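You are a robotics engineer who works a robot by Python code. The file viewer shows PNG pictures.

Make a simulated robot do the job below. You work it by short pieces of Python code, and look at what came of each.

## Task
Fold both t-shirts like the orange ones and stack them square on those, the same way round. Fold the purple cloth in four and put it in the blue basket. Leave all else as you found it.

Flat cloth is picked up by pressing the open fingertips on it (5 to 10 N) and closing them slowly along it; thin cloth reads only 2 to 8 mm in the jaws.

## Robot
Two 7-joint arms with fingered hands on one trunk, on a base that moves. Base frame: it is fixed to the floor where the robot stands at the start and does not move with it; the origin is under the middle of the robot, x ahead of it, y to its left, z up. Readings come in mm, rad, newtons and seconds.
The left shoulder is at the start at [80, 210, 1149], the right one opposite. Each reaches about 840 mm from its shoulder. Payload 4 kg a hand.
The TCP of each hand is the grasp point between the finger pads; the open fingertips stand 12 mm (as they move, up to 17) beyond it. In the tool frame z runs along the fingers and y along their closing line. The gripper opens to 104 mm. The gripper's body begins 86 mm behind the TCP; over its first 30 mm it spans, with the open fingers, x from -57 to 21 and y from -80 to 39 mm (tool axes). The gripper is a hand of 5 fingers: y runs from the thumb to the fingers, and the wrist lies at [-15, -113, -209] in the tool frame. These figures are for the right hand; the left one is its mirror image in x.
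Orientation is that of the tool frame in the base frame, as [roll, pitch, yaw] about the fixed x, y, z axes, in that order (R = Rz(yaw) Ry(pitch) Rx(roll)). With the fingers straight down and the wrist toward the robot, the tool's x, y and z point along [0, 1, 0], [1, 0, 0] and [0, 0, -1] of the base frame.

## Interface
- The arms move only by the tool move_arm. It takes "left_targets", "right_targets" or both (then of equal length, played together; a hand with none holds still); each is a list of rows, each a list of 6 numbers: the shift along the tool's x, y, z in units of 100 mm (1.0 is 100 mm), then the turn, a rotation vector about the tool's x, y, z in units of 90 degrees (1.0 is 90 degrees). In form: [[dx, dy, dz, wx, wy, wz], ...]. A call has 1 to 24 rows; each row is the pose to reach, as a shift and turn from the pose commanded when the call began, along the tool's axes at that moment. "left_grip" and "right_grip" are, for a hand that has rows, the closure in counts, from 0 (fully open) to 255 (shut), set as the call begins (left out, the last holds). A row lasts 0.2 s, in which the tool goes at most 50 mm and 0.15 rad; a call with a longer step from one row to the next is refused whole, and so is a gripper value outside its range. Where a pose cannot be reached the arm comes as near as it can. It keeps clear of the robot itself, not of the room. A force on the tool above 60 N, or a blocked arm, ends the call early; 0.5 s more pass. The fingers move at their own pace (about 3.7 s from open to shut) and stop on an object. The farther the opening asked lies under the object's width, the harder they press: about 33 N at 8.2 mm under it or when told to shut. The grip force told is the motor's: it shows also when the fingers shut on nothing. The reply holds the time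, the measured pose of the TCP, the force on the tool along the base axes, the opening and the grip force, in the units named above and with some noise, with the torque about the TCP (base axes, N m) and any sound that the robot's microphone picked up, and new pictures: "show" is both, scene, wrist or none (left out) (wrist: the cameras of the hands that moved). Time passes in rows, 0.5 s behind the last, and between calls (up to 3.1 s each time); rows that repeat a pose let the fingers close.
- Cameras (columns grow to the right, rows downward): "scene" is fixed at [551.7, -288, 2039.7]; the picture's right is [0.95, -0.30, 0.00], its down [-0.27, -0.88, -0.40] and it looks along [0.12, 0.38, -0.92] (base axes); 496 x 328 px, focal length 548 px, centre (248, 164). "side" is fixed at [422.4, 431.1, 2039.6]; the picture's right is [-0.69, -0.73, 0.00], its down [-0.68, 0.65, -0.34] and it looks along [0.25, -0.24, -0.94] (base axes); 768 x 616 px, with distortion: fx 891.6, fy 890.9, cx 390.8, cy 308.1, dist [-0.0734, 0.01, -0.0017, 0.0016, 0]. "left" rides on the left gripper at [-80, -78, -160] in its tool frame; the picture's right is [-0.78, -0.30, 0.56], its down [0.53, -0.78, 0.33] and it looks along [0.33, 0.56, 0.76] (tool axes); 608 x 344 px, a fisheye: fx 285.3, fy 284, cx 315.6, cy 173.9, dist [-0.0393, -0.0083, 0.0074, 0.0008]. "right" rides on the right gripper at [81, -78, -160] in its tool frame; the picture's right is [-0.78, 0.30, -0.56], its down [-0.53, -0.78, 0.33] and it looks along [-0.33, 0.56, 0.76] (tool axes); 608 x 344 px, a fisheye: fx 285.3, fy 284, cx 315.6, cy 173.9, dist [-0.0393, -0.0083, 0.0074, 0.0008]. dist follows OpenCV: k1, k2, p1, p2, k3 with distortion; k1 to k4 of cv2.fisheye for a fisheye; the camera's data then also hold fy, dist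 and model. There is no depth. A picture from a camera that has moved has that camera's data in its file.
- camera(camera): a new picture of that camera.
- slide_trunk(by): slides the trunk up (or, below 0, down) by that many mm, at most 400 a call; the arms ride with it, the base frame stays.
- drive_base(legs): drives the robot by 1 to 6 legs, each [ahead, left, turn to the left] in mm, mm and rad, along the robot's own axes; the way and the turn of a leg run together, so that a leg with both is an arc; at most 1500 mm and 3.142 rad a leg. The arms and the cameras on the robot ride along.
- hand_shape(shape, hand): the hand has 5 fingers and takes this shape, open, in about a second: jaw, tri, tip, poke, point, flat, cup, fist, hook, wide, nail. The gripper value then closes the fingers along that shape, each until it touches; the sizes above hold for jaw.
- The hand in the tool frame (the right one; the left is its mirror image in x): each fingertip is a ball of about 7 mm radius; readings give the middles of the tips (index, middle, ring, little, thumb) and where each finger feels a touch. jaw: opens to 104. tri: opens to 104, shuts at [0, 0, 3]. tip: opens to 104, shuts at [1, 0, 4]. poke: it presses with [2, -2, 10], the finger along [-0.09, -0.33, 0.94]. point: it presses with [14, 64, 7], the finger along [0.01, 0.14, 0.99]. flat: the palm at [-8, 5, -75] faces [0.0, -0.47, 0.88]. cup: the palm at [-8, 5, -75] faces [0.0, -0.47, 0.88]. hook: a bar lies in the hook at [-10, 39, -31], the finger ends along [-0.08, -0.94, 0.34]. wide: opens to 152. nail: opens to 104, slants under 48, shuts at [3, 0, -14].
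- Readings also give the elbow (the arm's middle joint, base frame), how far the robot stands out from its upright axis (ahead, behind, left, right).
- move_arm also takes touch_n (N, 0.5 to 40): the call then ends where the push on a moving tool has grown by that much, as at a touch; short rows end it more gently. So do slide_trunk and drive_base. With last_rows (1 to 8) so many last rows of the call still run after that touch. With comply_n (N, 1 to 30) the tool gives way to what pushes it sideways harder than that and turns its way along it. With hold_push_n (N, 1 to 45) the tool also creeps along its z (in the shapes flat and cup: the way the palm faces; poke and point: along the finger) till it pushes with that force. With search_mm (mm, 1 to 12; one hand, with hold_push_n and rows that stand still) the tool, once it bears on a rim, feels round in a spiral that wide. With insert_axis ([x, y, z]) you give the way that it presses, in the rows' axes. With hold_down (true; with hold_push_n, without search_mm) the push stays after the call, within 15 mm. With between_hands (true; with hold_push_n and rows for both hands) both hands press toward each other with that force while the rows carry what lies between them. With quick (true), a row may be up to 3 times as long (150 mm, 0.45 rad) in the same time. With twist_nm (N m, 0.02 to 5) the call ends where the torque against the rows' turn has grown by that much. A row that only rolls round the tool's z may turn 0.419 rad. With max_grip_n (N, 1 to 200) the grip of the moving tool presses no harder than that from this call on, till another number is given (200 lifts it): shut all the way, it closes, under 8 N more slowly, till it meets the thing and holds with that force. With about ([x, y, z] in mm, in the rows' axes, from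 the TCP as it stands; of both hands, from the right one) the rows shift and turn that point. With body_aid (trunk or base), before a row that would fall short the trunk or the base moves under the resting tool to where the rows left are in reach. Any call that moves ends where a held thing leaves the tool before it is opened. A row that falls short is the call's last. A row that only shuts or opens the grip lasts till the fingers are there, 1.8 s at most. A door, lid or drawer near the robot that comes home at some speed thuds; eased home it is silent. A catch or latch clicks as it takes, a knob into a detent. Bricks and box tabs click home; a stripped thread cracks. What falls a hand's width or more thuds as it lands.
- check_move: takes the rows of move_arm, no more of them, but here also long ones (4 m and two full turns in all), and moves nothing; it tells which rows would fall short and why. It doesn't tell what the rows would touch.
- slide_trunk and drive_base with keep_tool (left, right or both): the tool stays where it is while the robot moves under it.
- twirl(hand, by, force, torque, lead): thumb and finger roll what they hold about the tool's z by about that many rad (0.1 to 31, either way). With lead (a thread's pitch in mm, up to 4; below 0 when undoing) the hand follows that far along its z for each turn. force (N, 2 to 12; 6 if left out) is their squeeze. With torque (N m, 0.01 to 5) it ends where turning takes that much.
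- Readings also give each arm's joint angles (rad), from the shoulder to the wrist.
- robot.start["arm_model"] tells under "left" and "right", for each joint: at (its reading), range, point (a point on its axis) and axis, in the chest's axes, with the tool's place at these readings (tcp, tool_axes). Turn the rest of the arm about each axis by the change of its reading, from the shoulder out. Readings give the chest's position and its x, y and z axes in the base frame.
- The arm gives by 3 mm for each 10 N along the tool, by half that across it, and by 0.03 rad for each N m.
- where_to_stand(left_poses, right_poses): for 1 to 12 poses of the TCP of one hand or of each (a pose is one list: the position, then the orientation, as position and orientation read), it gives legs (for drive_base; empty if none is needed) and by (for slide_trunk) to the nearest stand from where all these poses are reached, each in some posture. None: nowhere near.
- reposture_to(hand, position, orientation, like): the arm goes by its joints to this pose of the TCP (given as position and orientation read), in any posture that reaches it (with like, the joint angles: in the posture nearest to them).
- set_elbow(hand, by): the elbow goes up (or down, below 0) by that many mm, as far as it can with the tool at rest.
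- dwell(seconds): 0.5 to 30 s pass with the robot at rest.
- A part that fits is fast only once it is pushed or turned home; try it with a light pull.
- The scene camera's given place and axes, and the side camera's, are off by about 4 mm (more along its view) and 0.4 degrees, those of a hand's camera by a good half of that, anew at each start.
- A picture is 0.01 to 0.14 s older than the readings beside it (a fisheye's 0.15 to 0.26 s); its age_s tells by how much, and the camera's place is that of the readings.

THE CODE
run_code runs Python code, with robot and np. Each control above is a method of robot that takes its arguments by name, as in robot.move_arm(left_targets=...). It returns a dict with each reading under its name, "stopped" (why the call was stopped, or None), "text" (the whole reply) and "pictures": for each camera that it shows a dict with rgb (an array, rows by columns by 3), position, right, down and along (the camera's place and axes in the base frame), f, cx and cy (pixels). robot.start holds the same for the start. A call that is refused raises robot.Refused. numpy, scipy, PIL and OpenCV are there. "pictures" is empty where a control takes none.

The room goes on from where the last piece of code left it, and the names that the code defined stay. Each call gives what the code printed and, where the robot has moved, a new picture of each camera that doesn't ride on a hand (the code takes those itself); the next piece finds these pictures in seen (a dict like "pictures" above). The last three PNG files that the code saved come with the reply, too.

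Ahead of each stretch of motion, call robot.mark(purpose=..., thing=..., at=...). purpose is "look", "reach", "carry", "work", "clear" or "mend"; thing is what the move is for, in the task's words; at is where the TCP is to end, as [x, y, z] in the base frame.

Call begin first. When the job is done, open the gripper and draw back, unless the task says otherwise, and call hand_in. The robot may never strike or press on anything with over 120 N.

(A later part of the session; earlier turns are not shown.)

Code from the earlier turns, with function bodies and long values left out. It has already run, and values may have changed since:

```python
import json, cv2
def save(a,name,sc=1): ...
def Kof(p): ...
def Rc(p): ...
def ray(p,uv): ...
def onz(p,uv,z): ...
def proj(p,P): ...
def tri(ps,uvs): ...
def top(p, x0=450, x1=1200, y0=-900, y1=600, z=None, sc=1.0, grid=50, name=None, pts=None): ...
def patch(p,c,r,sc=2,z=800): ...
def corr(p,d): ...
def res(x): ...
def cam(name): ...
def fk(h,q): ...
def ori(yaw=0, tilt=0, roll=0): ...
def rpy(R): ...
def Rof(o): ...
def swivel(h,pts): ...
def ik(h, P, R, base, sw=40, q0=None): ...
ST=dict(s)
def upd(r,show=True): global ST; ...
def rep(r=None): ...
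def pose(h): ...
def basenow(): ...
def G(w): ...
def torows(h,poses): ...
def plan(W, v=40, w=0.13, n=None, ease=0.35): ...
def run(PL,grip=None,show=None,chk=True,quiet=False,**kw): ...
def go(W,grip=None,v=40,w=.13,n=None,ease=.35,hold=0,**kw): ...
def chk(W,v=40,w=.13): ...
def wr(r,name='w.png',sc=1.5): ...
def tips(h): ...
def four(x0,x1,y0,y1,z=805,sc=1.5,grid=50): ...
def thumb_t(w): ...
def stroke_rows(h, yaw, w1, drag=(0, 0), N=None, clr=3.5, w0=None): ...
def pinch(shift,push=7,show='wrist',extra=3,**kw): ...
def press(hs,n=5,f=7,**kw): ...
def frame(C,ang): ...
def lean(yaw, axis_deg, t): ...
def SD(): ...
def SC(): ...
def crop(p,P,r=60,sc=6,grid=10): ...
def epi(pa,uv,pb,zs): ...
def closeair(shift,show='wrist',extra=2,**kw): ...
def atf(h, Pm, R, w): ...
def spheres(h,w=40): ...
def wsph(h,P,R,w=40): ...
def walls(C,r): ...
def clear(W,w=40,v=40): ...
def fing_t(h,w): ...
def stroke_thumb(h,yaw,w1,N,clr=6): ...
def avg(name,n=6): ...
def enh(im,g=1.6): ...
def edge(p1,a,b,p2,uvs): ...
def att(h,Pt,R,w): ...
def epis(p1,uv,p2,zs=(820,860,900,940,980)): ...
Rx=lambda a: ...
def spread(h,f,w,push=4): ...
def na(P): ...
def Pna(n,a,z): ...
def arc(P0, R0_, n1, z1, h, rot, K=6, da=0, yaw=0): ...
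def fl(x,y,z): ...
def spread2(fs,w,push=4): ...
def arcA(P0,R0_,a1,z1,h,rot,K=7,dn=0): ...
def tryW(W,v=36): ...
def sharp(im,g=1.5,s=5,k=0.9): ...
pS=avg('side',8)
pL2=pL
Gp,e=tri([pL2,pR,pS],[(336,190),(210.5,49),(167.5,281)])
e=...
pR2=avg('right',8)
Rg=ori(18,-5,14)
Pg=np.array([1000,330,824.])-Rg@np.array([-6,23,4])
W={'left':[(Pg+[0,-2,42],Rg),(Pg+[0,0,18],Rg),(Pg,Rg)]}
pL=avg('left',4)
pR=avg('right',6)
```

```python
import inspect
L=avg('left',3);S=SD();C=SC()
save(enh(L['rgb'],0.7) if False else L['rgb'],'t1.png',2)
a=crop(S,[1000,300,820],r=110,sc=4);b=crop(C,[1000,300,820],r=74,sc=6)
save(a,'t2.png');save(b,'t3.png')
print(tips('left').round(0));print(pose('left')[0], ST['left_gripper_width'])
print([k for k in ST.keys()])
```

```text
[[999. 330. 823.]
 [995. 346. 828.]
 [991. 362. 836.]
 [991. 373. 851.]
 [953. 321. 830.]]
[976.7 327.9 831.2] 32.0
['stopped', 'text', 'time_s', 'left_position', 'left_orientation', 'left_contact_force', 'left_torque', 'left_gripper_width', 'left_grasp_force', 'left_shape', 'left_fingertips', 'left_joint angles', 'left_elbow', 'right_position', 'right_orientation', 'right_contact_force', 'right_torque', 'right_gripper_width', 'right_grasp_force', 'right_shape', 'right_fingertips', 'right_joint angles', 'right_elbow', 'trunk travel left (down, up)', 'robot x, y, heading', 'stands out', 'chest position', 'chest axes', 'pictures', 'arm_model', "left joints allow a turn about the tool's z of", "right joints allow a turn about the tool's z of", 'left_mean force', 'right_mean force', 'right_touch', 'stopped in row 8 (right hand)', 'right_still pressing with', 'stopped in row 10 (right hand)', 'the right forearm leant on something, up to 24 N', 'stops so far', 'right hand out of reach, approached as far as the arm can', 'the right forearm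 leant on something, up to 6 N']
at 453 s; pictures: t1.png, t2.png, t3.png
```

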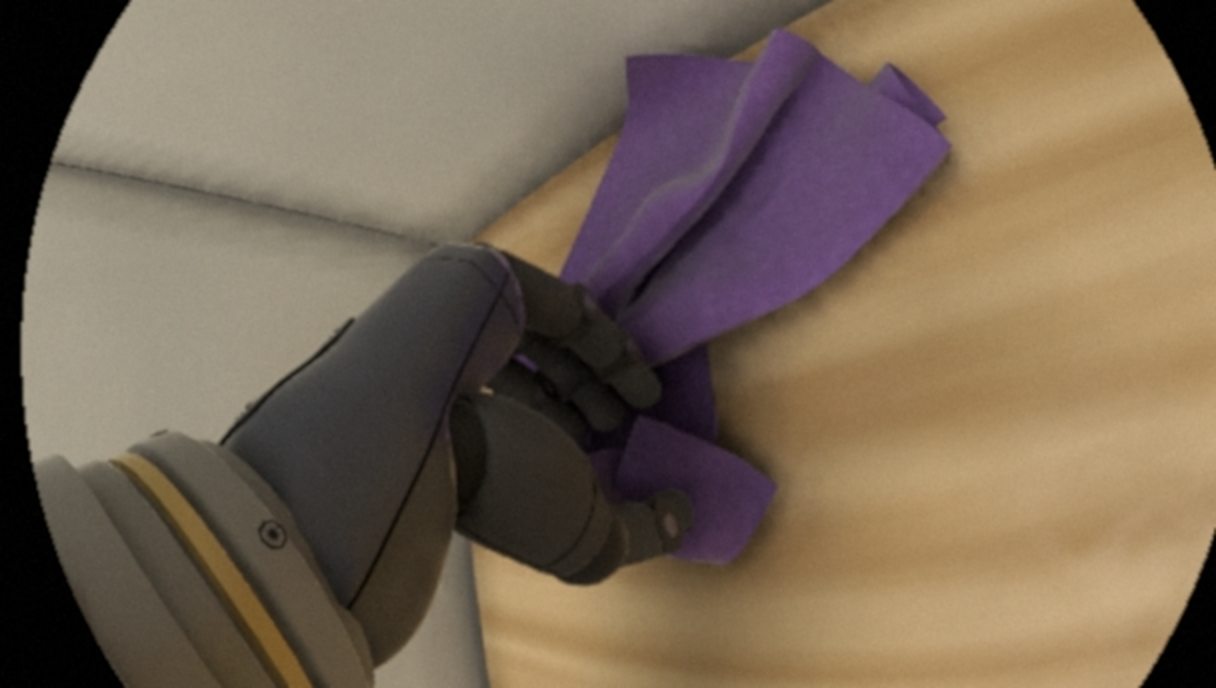

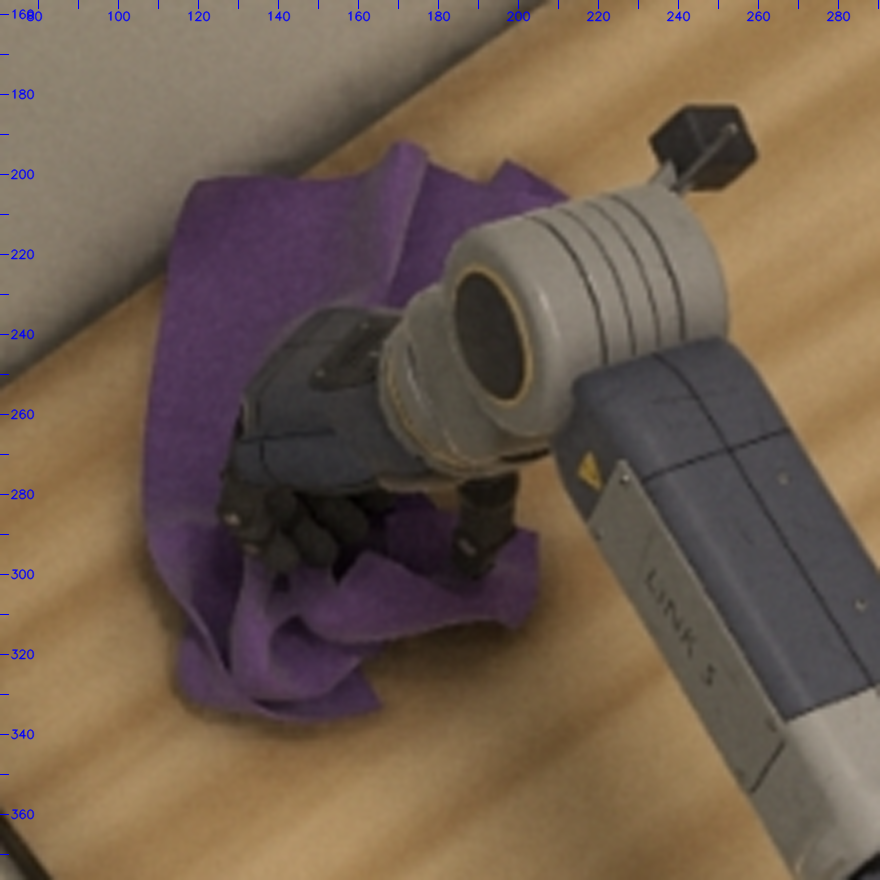

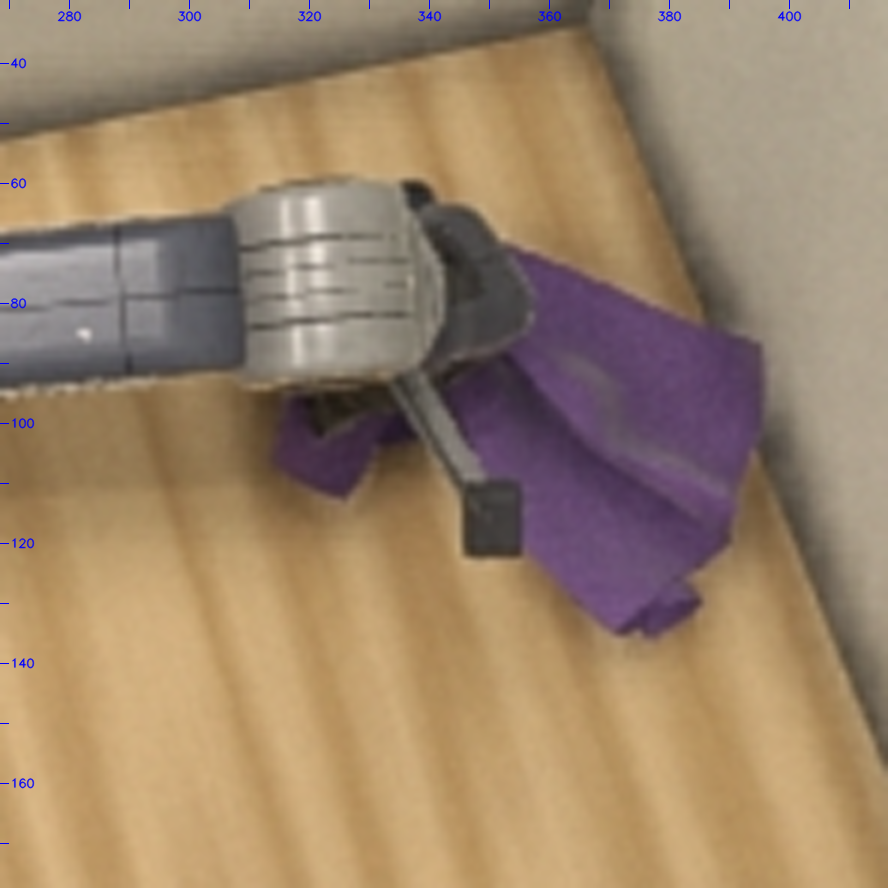

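```python
P,R=pose('left')
T=tips('left')
for t in (-12,-9,-7,-5):
    R1=ori(18,t,12)
    idx=np.array(ST['left_fingertips'])[0]
    Pi=np.array([1000,331,814.5])
    P1=Pi-R1@idx
    print(t,P1.round(1),(P1+np.array(ST['left_fingertips'])@R1.T).round(0).tolist())
    chk({'left':[(P1,R1)]})
```

```text
-12 [978.4 329.  825.1] [[1000.0, 331.0, 814.0], [996.0, 347.0, 819.0], [993.0, 363.0, 825.0], [994.0, 375.0, 840.0], [955.0, 322.0, 827.0]]
1 every row is in reach
left fingertips at the last pose, as now bent (base frame): [[1001.0, 331.0, 815.0], [996.0, 347.0, 819.0], [993.0, 362.0, 826.0], [995.0, 376.0, 840.0], [956.0, 322.0, 827.0]]
-9 [977.9 328.8 823.9] [[1000.0, 331.0, 814.0], [996.0, 347.0, 819.0], [992.0, 363.0, 826.0], [993.0, 375.0, 840.0], [955.0, 322.0, 825.0]]
1 every row is in reach
left fingertips at the last pose, as now bent (base frame): [[1001.0, 331.0, 815.0], [996.0, 347.0, 819.0], [992.0, 362.0, 826.0], [994.0, 375.0, 840.0], [955.0, 322.0, 825.0]]
-7 [977.6 328.7 823.2] [[1000.0, 331.0, 814.0], [995.0, 347.0, 819.0], [992.0, 363.0, 826.0], [992.0, 375.0, 841.0], [954.0, 322.0, 823.0]]
1 every row is in reach
left fingertips at the last pose, as now bent (base frame): [[1001.0, 331.0, 815.0], [996.0, 347.0, 819.0], [992.0, 362.0, 826.0], [993.0, 375.0, 841.0], [955.0, 322.0, 823.0]]
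-5 [977.3 328.6 822.4] [[1000.0, 331.0, 814.0], [995.0, 347.0, 819.0], [992.0, 363.0, 826.0], [991.0, 374.0, 841.0], [954.0, 322.0, 821.0]]
1 every row is in reach
left fingertips at the last pose, as now bent (base frame): [[1001.0, 331.0, 815.0], [996.0, 347.0, 819.0], [991.0, 362.0, 826.0], [992.0, 375.0, 841.0], [954.0, 322.0, 822.0]]
at 453 s; pictures: scene, side
```

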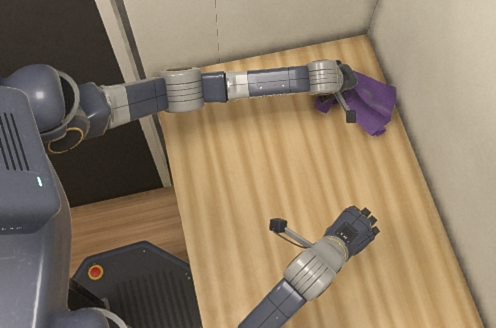

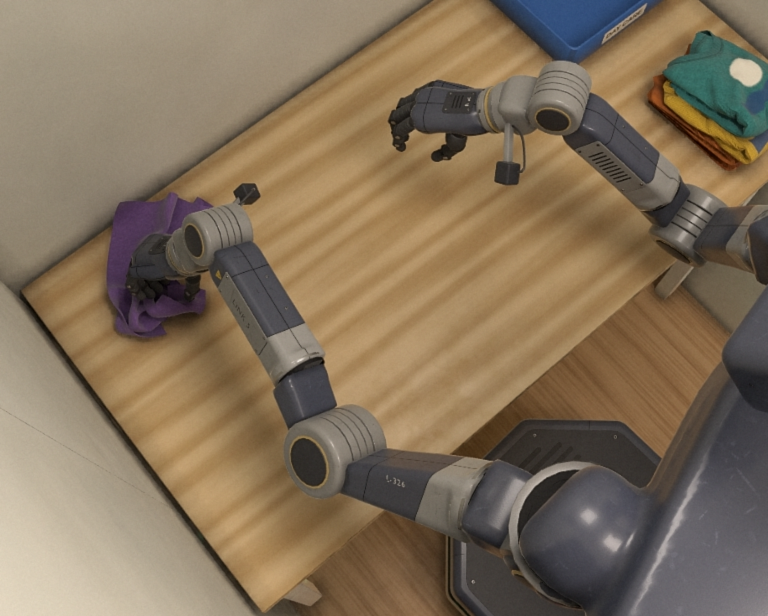

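```python
robot.mark(purpose='reach',thing='purple cloth corner',at=[978,329,824])
R1=ori(18,-10,12);P1=np.array([1000,331,814.0])-R1@np.array(ST['left_fingertips'])[0]
r=go({'left':[(P1,R1)]},v=6,n=2)
L=avg('left',2);Rr=avg('right',2);S=SD()
a=crop(L,[985,325,820],r=70,sc=5);b=crop(Rr,[985,325,820],r=50,sc=7);c=crop(S,[985,325,820],r=70,sc=5)
save(np.hstack([enh(a,0.6),enh(b,0.6)]),'t1.png');save(enh(c,0.6),'t2.png')
print(tips('left').round(0))
```

```text
t 453.5 stopped None base [281.4, 39.9, 0.001] chest [285.5, 38.5, 1177.8]
  l [978.3, 328.6, 823.6] F [-1.1, -0.8, 1.6] w 32.0 g 0.0 el [615.0, 327.0, 1037.0] q [0.25, 1.13, -0.76, 0.56, 0.29, -1.21, 0.42]
  r [851.3, -41.2, 949.3] F [-1.2, -0.2, 0.6] w 34.2 g 0.1 el [513.0, -241.0, 927.0] q [0.36, 0.64, -0.61, 1.73, 0.52, -1.32, -0.08]
   {"left joints allow a turn about the tool's z of": [0.698, -0.524], 'stops so far': 1}
[[1000.  331.  814.]
 [ 996.  347.  818.]
 [ 993.  362.  825.]
 [ 994.  375.  840.]
 [ 955.  322.  825.]]
at 454 s; pictures: scene, side, t1.png, t2.png
```

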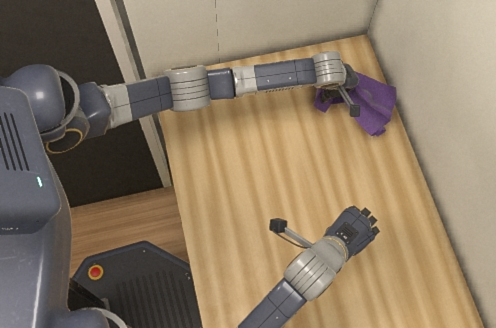

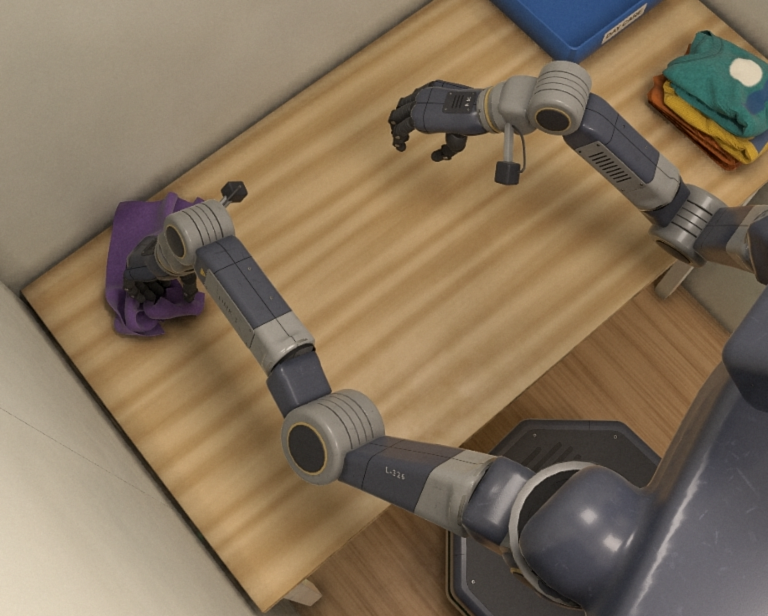

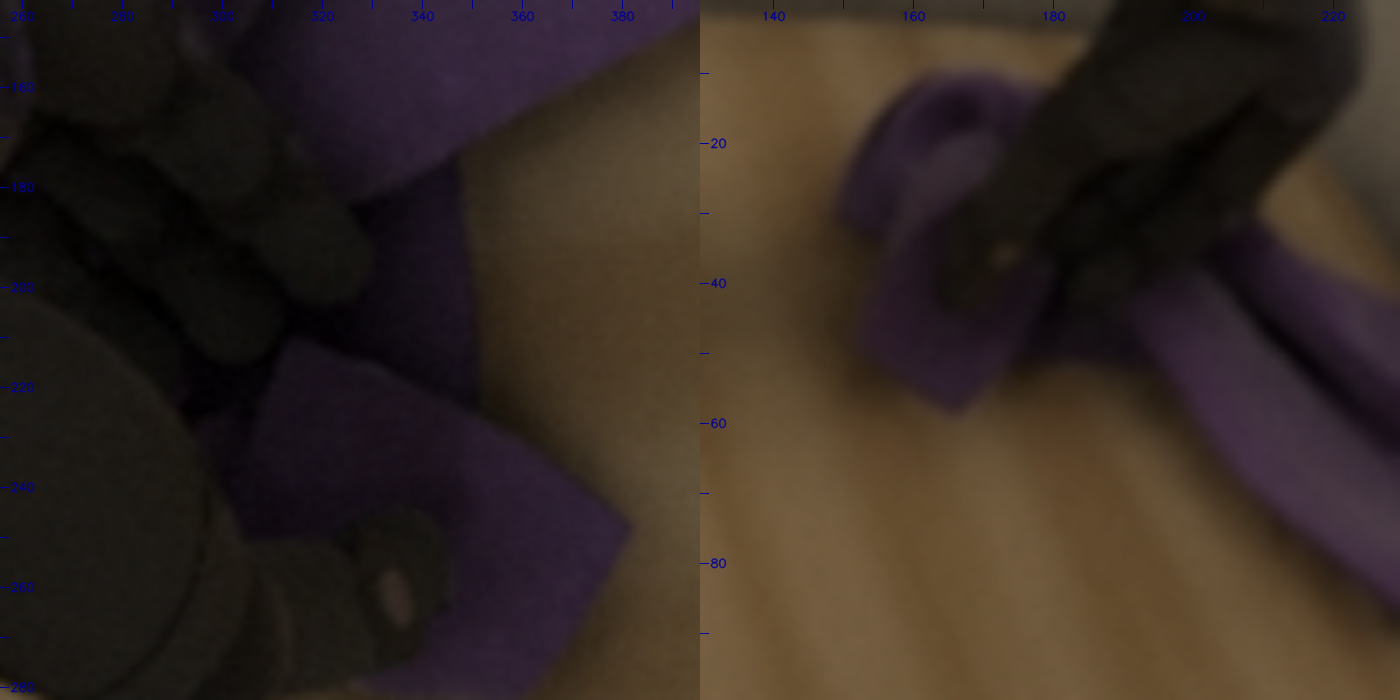

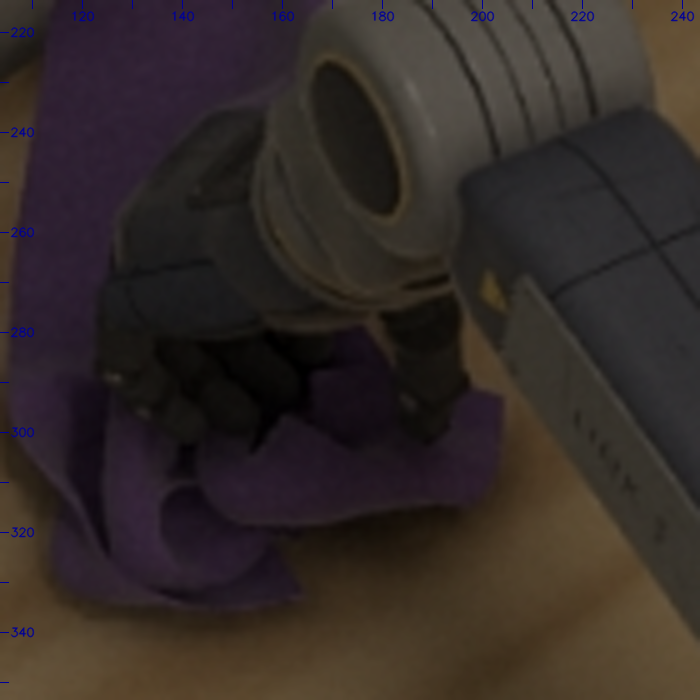

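```python
L=avg('left',4);Rr=avg('right',4);S=avg('side',4)
a=crop(L,[985,325,820],r=70,sc=5);b=crop(Rr,[985,325,820],r=35,sc=10);c=crop(S,[985,335,820],r=44,sc=8)
save(np.hstack([enh(a,1.9),enh(b,1.9)]),'t1.png');save(enh(c,1.9),'t2.png')
for z in (805,810,815,820,825,830):
    X=onz(L,[314,210],z);X=np.array(X).ravel();print(X.round(0),proj(Rr,X).round(1),proj(S,X).round(1))
for t in tips('left'): print(proj(L,t).round(0),proj(Rr,t).round(0),proj(S,t).round(0))
```

```text
[993. 348. 805.] [[176.9  40.6]] [[161.3 294.6]]
[992. 344. 810.] [[178.3  39.8]] [[163.1 292. ]]
[991. 340. 815.] [[179.7  38.9]] [[164.9 289.4]]
[990. 335. 820.] [[181.1  38. ]] [[166.7 286.8]]
[989. 331. 825.] [[182.6  37.1]] [[168.5 284.2]]
[988. 327. 830.] [[184.1  36.2]] [[170.3 281.5]]
[[322. 195.]] [[185.  42.]] [[166. 282.]]
[[303. 206.]] [[181.  35.]] [[159. 290.]]
[[283. 215.]] [[178.  28.]] [[150. 296.]]
[[258. 218.]] [[179.  18.]] [[141. 298.]]
[[335. 256.]] [[168.  41.]] [[188. 296.]]
at 454 s; pictures: t1.png, t2.png
```

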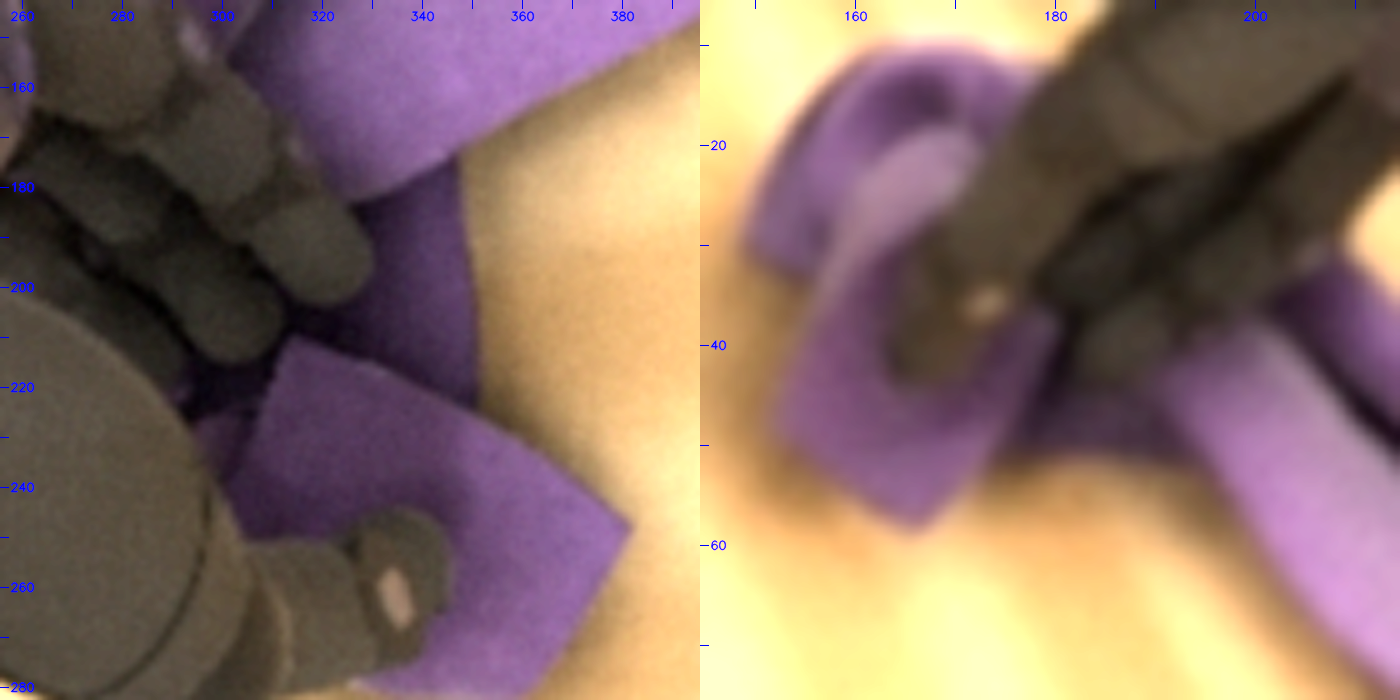

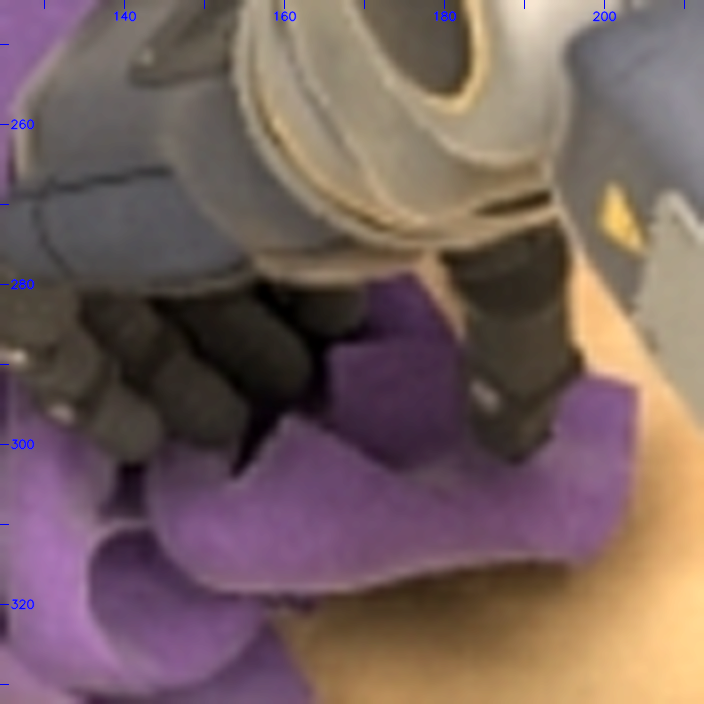

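```python
robot.mark(purpose='reach',thing='purple cloth corner',at=[972,327,824])
rows=[[0,-min(9,1.7*(i+1))/100,min(1.5,0.8*(i+1))/100,0,0,0] for i in range(8)]
r=upd(robot.move_arm(left_targets=rows,left_grip=255,max_grip_n=16))
print(r['text'][:900])
L=avg('left',2);Rr=avg('right',2);S=avg('side',2)
a=crop(L,[975,325,820],r=70,sc=5);b=crop(Rr,[975,325,820],r=35,sc=10);c=crop(S,[985,335,820],r=44,sc=8)
save(np.hstack([enh(a,1.7),enh(b,1.7)]),'t1.png');save(enh(c,1.7),'t2.png')
print(ST['left_fingertips'])
```

```text
t 455.7 stopped None base [281.4, 39.9, 0.001] chest [285.4, 38.7, 1177.8]
  l [969.3, 326.7, 823.6] F [-0.8, 2.2, 1.0] w 0.0 g 16.3 el [608.0, 333.0, 1028.0] q [0.28, 1.1, -0.76, 0.64, 0.28, -1.24, 0.44]
  r [851.2, -41.0, 949.4] F [-1.1, -0.1, 0.6] w 34.2 g 0.1 el [513.0, -241.0, 927.0] q [0.36, 0.64, -0.61, 1.73, 0.52, -1.32, -0.08]
   {"left joints allow a turn about the tool's z of": [0.873, -0.698], 'stops so far': 1}
time_s: 455.7
left_position: [969.3, 326.7, 823.6]
left_orientation: [-2.965, -0.205, 1.845]
left_contact_force: [-0.8, 2.2, 1.0]
left_mean force: [-0.83, 2.14, 1.0]
left_torque: [-0.39, 0.06, -0.13]
left_gripper_width: 0.0
left_grasp_force: 16.3
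left_shape: jaw
left_fingertips: [[-5.8, 2.4, 3.6], [10.8, 1.6, 6.0], [27.6, -0.6, 0.8], [41.8, 2.3, -12.1], [0.0, -6.8, 3.8]]
left_joint angles: [0.276, 1.096, -0.761, 0.644, 0.279, -1.243, 0.436]
left_elbow: [608.0, 333.0, 1028.0]
right_position: [851.2, -41.0, 949.4]
right_orientation: [2.883, -0.002, 2.1]
right_contact_force: [-1.1, -0.1, 0.6]
right_mean force: [-1.14, -0.12, 0.56]
right_torque: [0.01, 0.05, -0.15]
right_gripper_width: 34.2
right_grasp_force: 0.1
right_shape: jaw
right_fingertips: [[5.7, 24.6, 3.3], [-11.2, 26.0, 3.8], [-28.6, 26.4, -0.6], [-43.3, 28.2, -12.9], [0.2, -25.8, 2.8]]
right_joint angles: [0.363, 0.637, -0.614, 1.
[[-5.8, 2.4, 3.6], [10.8, 1.6, 6.0], [27.6, -0.6, 0.8], [41.8, 2.3, -12.1], [0.0, -6.8, 3.8]]
at 456 s; pictures: scene, side, t1.png, t2.png
```

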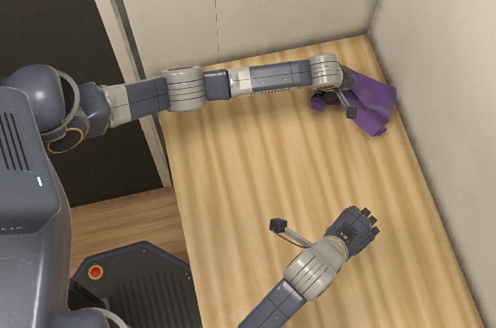

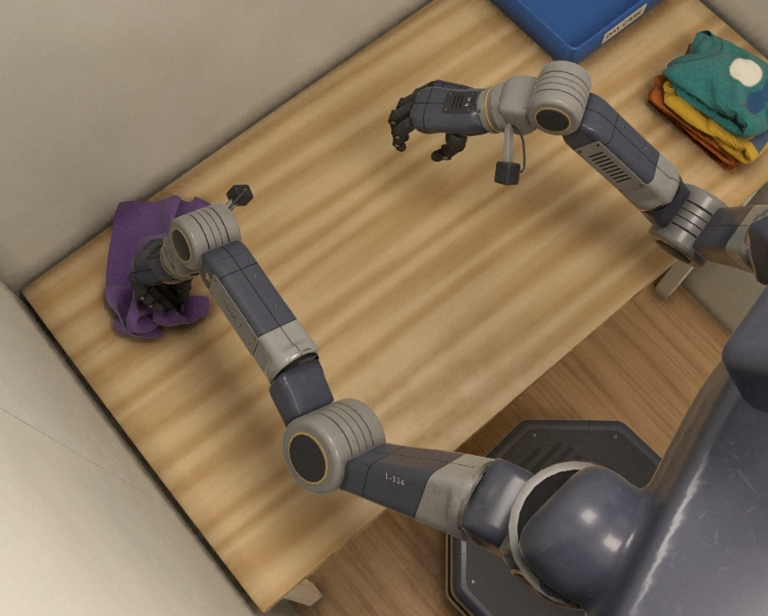

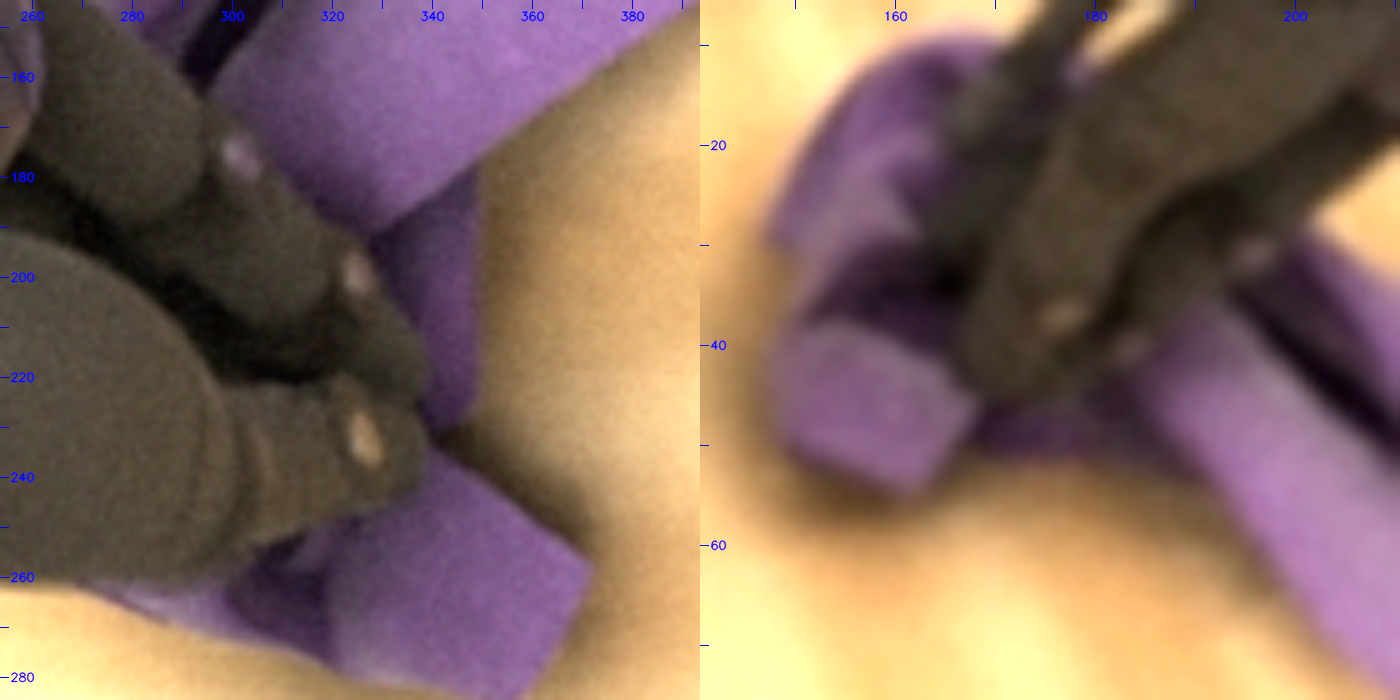

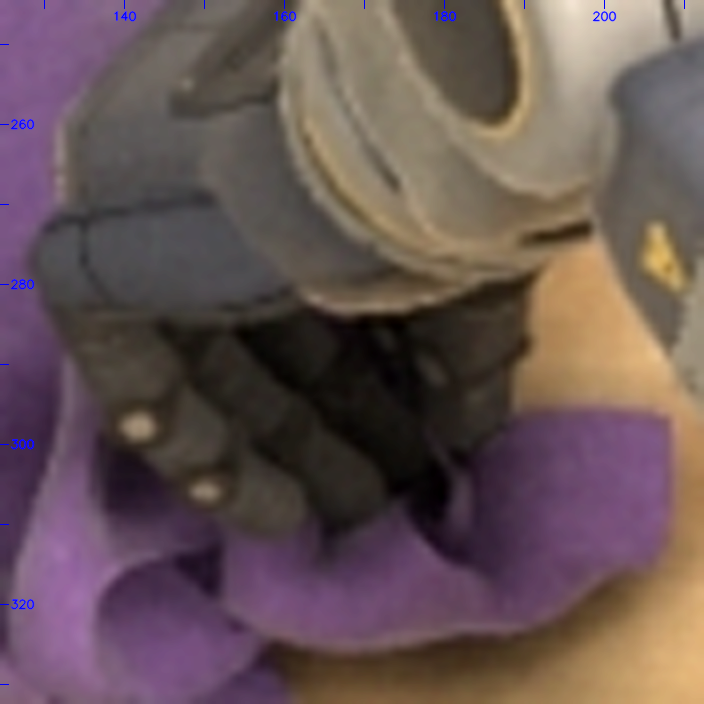

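```python
robot.mark(purpose='carry',thing='purple cloth',at=[966,326,850])
P,R=pose('left')
r=go({'left':[(P+[-3,-1,26],ori(18,-6,12))]},v=12,n=3)
L=avg('left',2);Rr=avg('right',2);S=avg('side',2)
a=crop(L,[965,325,830],r=70,sc=5);b=crop(Rr,[965,325,820],r=35,sc=10);c=crop(S,[975,335,820],r=44,sc=8)
save(np.hstack([enh(a,1.7),enh(b,1.7)]),'t1.png');save(enh(c,1.7),'t2.png')
print(ST['left_fingertips'])
```

```text
t 457.1 stopped None base [281.4, 39.9, 0.001] chest [285.4, 38.6, 1176.4]
  l [966.4, 325.7, 849.5] F [-0.9, 1.7, -0.3] w 0.0 g 15.9 el [600.0, 347.0, 1023.0] q [0.33, 1.08, -0.81, 0.8, 0.26, -1.31, 0.49]
  r [851.3, -41.1, 949.4] F [-0.4, 1.1, 0.1] w 34.2 g 0.0 el [513.0, -241.0, 926.0] q [0.36, 0.64, -0.61, 1.73, 0.52, -1.32, -0.07]
   {"left joints allow a turn about the tool's z of": [1.047, -0.873], 'stops so far': 1}
[[-1.9, 4.0, 3.3], [12.1, 1.4, 5.8], [27.6, -0.6, 0.8], [41.8, 2.3, -12.1], [0.1, -5.1, 3.9]]
at 457 s; pictures: scene, side, t1.png, t2.png
```

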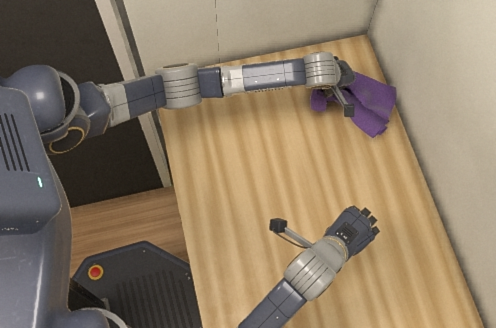

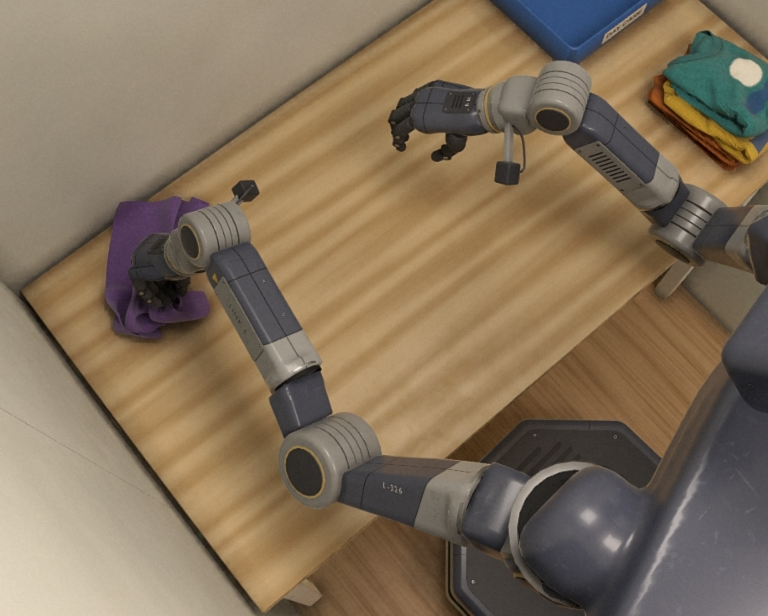

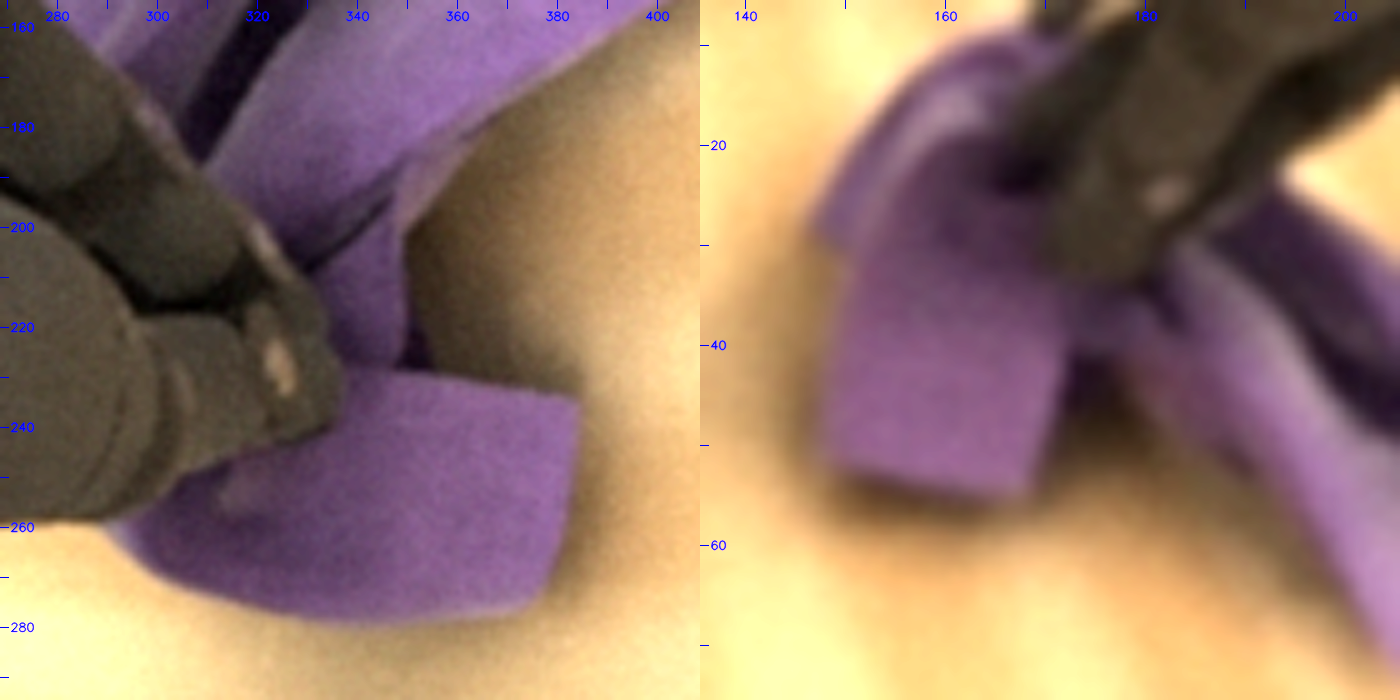

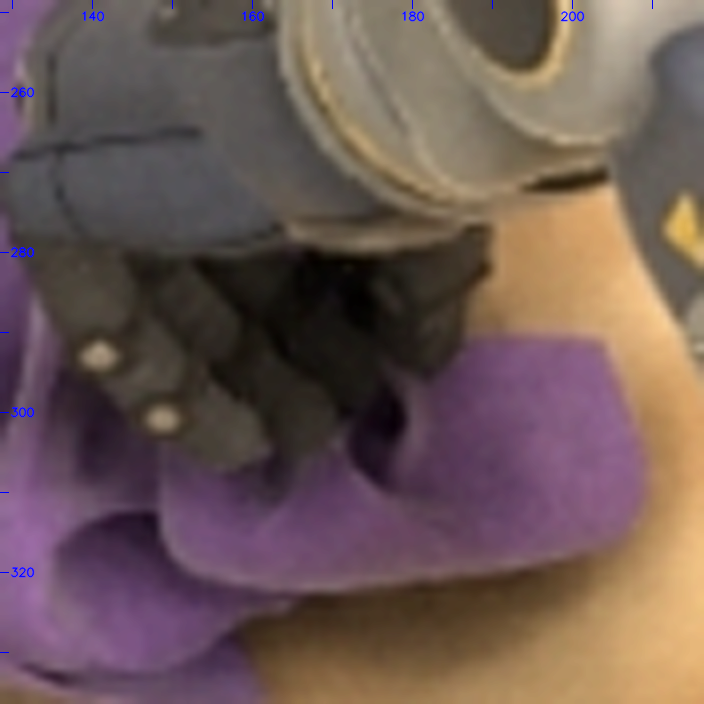

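```python
print(tri([L,Rr,S],[(385,235),(168,55),(204,291)]))
print(tri([L,Rr],[(349,201),(177,40)]))
for z in (805,810,815,820,825,830,840):
    X=np.array(onz(L,[335,228],z)).ravel();print(X.round(0),proj(Rr,X).round(1),proj(S,X).round(1))
print(tips('left').round(0))
save(enh(avg('left',3)['rgb'],1.4),'t1.png',2)
save(enh(crop(avg('scene',6),[985,310,820],r=40,sc=10),1.5),'t2.png')
```

```text
(array([951.262, 298.853, 811.235]), [0.6387909409722738, 0.09610528517380688, 0.6546090186482687])
(array([980.418, 323.955, 819.875]), [4.904894946269083, 4.904894946269008])
[968. 349. 805.] [[165.2  40.9]] [[171.5 306.6]]
[967. 345. 810.] [[166.5  39.9]] [[173.1 304. ]]
[966. 341. 815.] [[167.9  38.9]] [[174.7 301.5]]
[966. 337. 820.] [[169.3  37.9]] [[176.3 298.9]]
[965. 333. 825.] [[170.7  36.8]] [[177.9 296.3]]
[964. 329. 830.] [[172.1  35.7]] [[179.5 293.6]]
[963. 321. 840.] [[175.1  33.6]] [[182.7 288.3]]
[[970. 326. 845.]
 [963. 338. 846.]
 [958. 351. 855.]
 [959. 364. 870.]
 [961. 325. 846.]]
at 457 s; pictures: t1.png, t2.png
```

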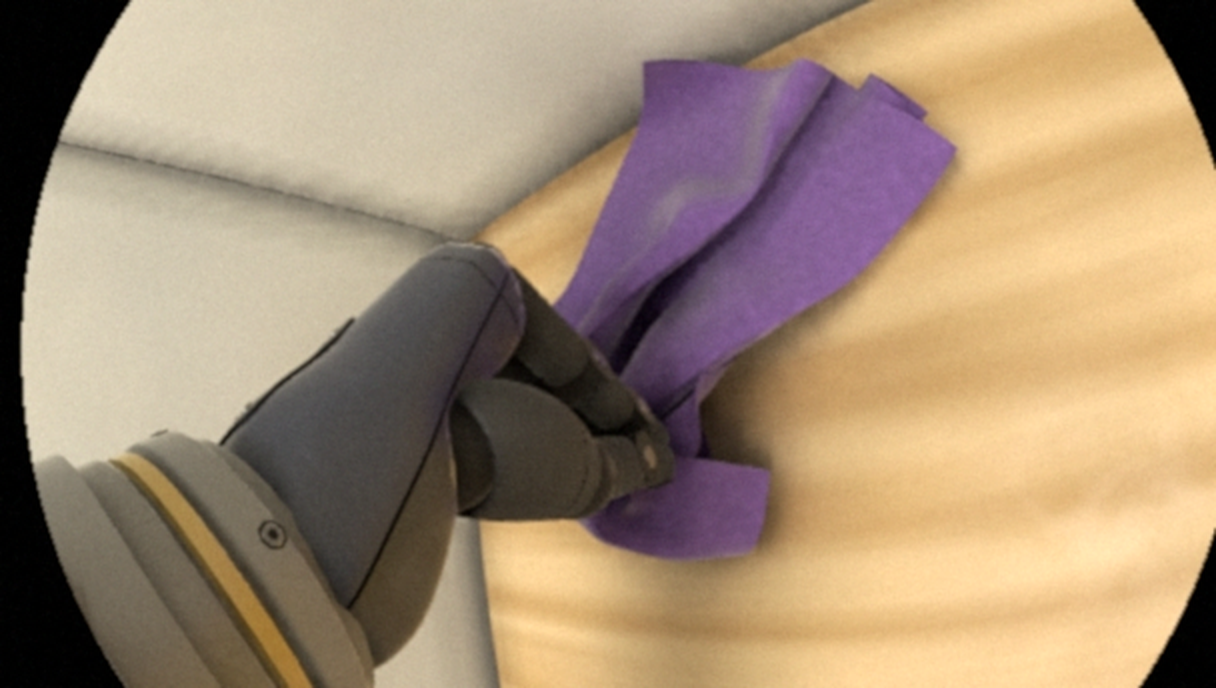

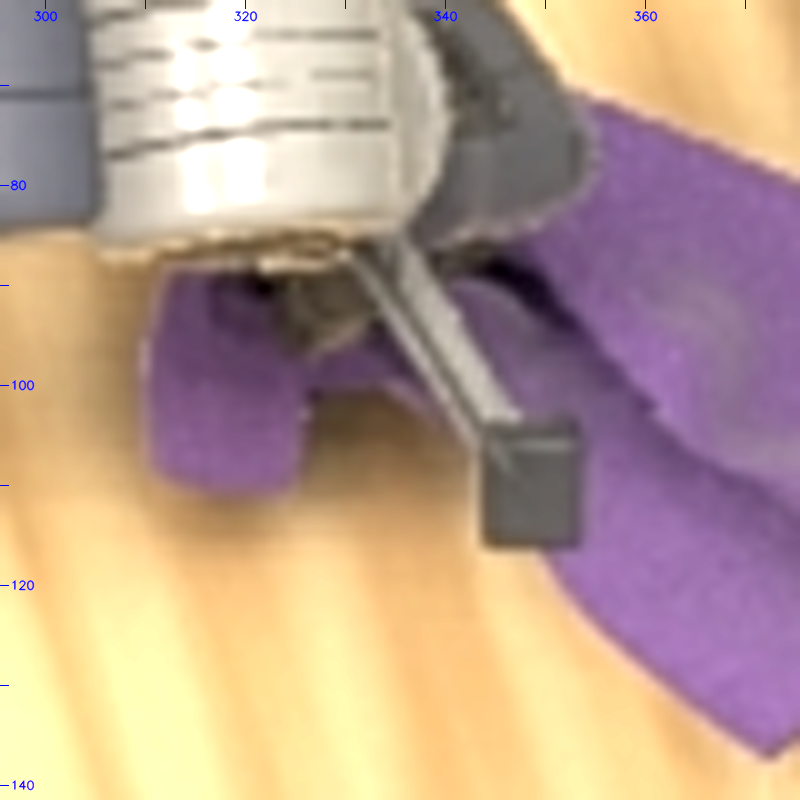

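```python
robot.mark(purpose='carry',thing='purple cloth',at=[925,300,960])
P,R=pose('left')
r=go({'left':[(np.array([925,300,960.]),ori(10,6,8))]},v=20)
L=avg('left',2);Rr=avg('right',2);S=avg('side',2)
save(enh(L['rgb'],1.4),'t1.png',2);save(enh(Rr['rgb'],1.4),'t2.png',2)
print(ST['left_fingertips'])
```

```text
t 459.1 stopped None base [281.4, 39.9, 0.001] chest [285.2, 38.8, 1177.9]
  l [924.1, 299.7, 960.2] F [0.2, 2.6, -0.4] w 0.0 g 15.3 el [563.0, 382.0, 999.0] q [0.52, 0.98, -0.81, 1.42, 0.26, -1.48, 0.45]
  r [851.4, -40.9, 949.3] F [-0.6, -0.2, 0.6] w 34.2 g 0.1 el [513.0, -241.0, 927.0] q [0.36, 0.64, -0.61, 1.73, 0.52, -1.32, -0.08]
   {"left joints allow a turn about the tool's z of": [1.92, -1.92], 'stops so far': 1}
[[-1.9, 4.0, 3.3], [12.1, 1.4, 5.8], [27.6, -0.6, 0.8], [41.8, 2.3, -12.1], [0.1, -5.1, 3.9]]
at 459 s; pictures: scene, side, t1.png, t2.png
```

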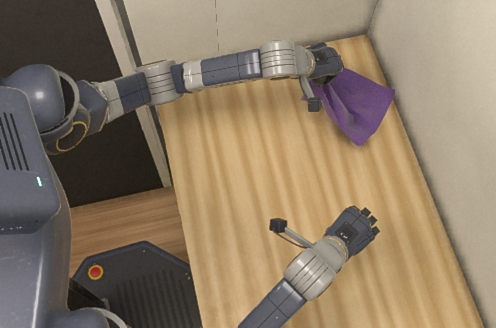

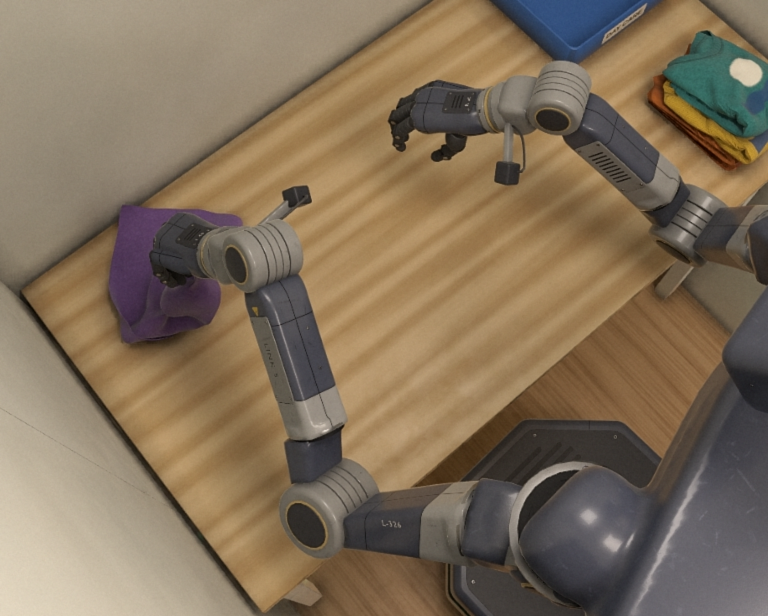

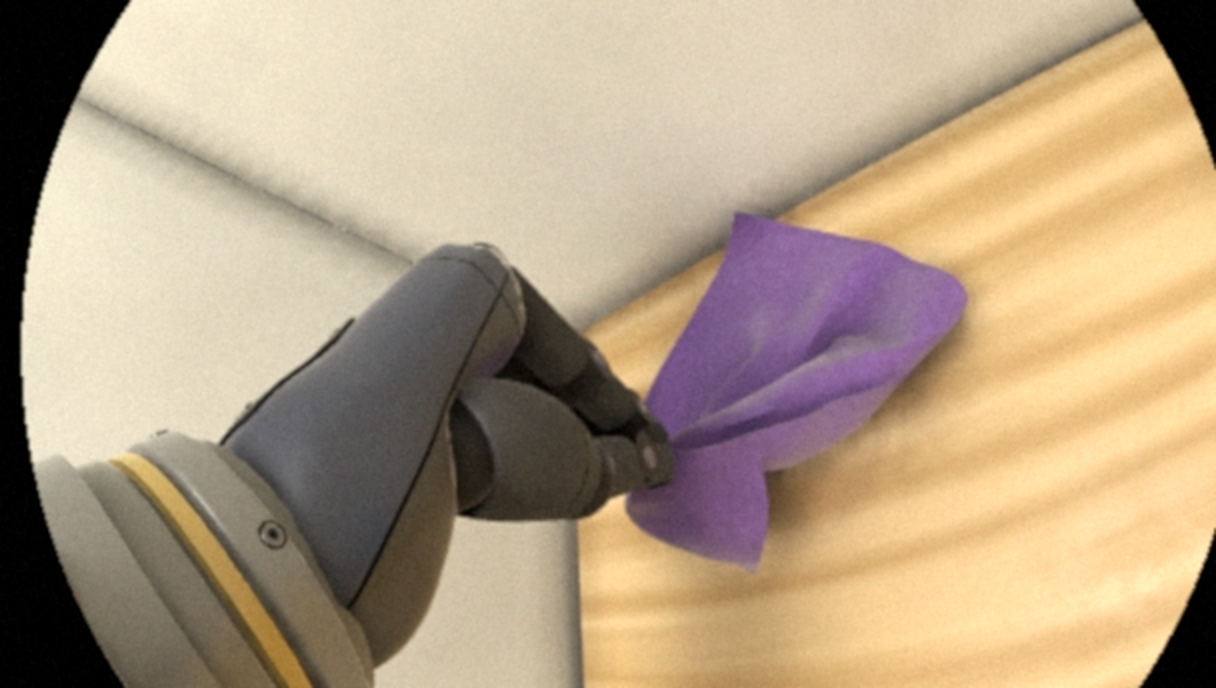

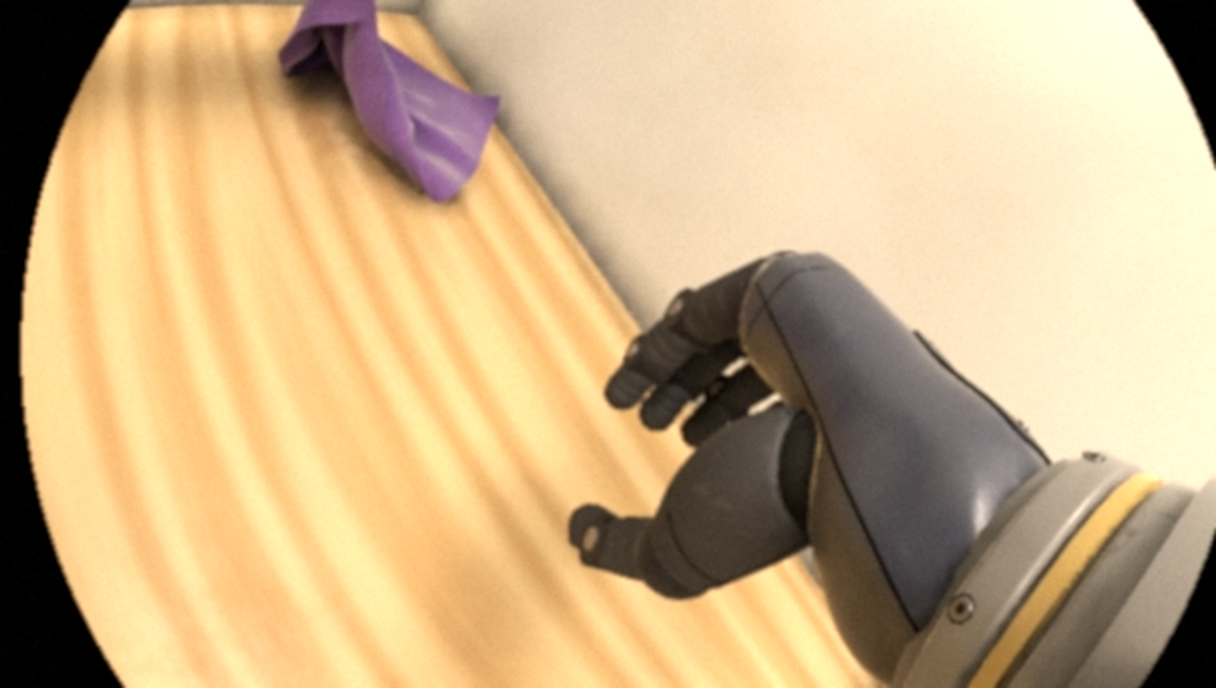

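```python
L=avg('left',4);Rr=avg('right',4);S=avg('side',4);C=avg('scene',6)
a=crop(L,[990,290,860],r=110,sc=4);b=crop(Rr,[990,290,830],r=73,sc=6)
b=cv2.resize(b,(880,880))
save(np.hstack([enh(a,1.5),enh(b,1.5)]),'t1.png')
c=crop(S,[990,290,860],r=88,sc=5);d=crop(C,[990,290,860],r=55,sc=8)
save(np.hstack([enh(c,1.6),enh(d,1.6)]),'t2.png')
```

```text
at 459 s; pictures: t1.png, t2.png
```

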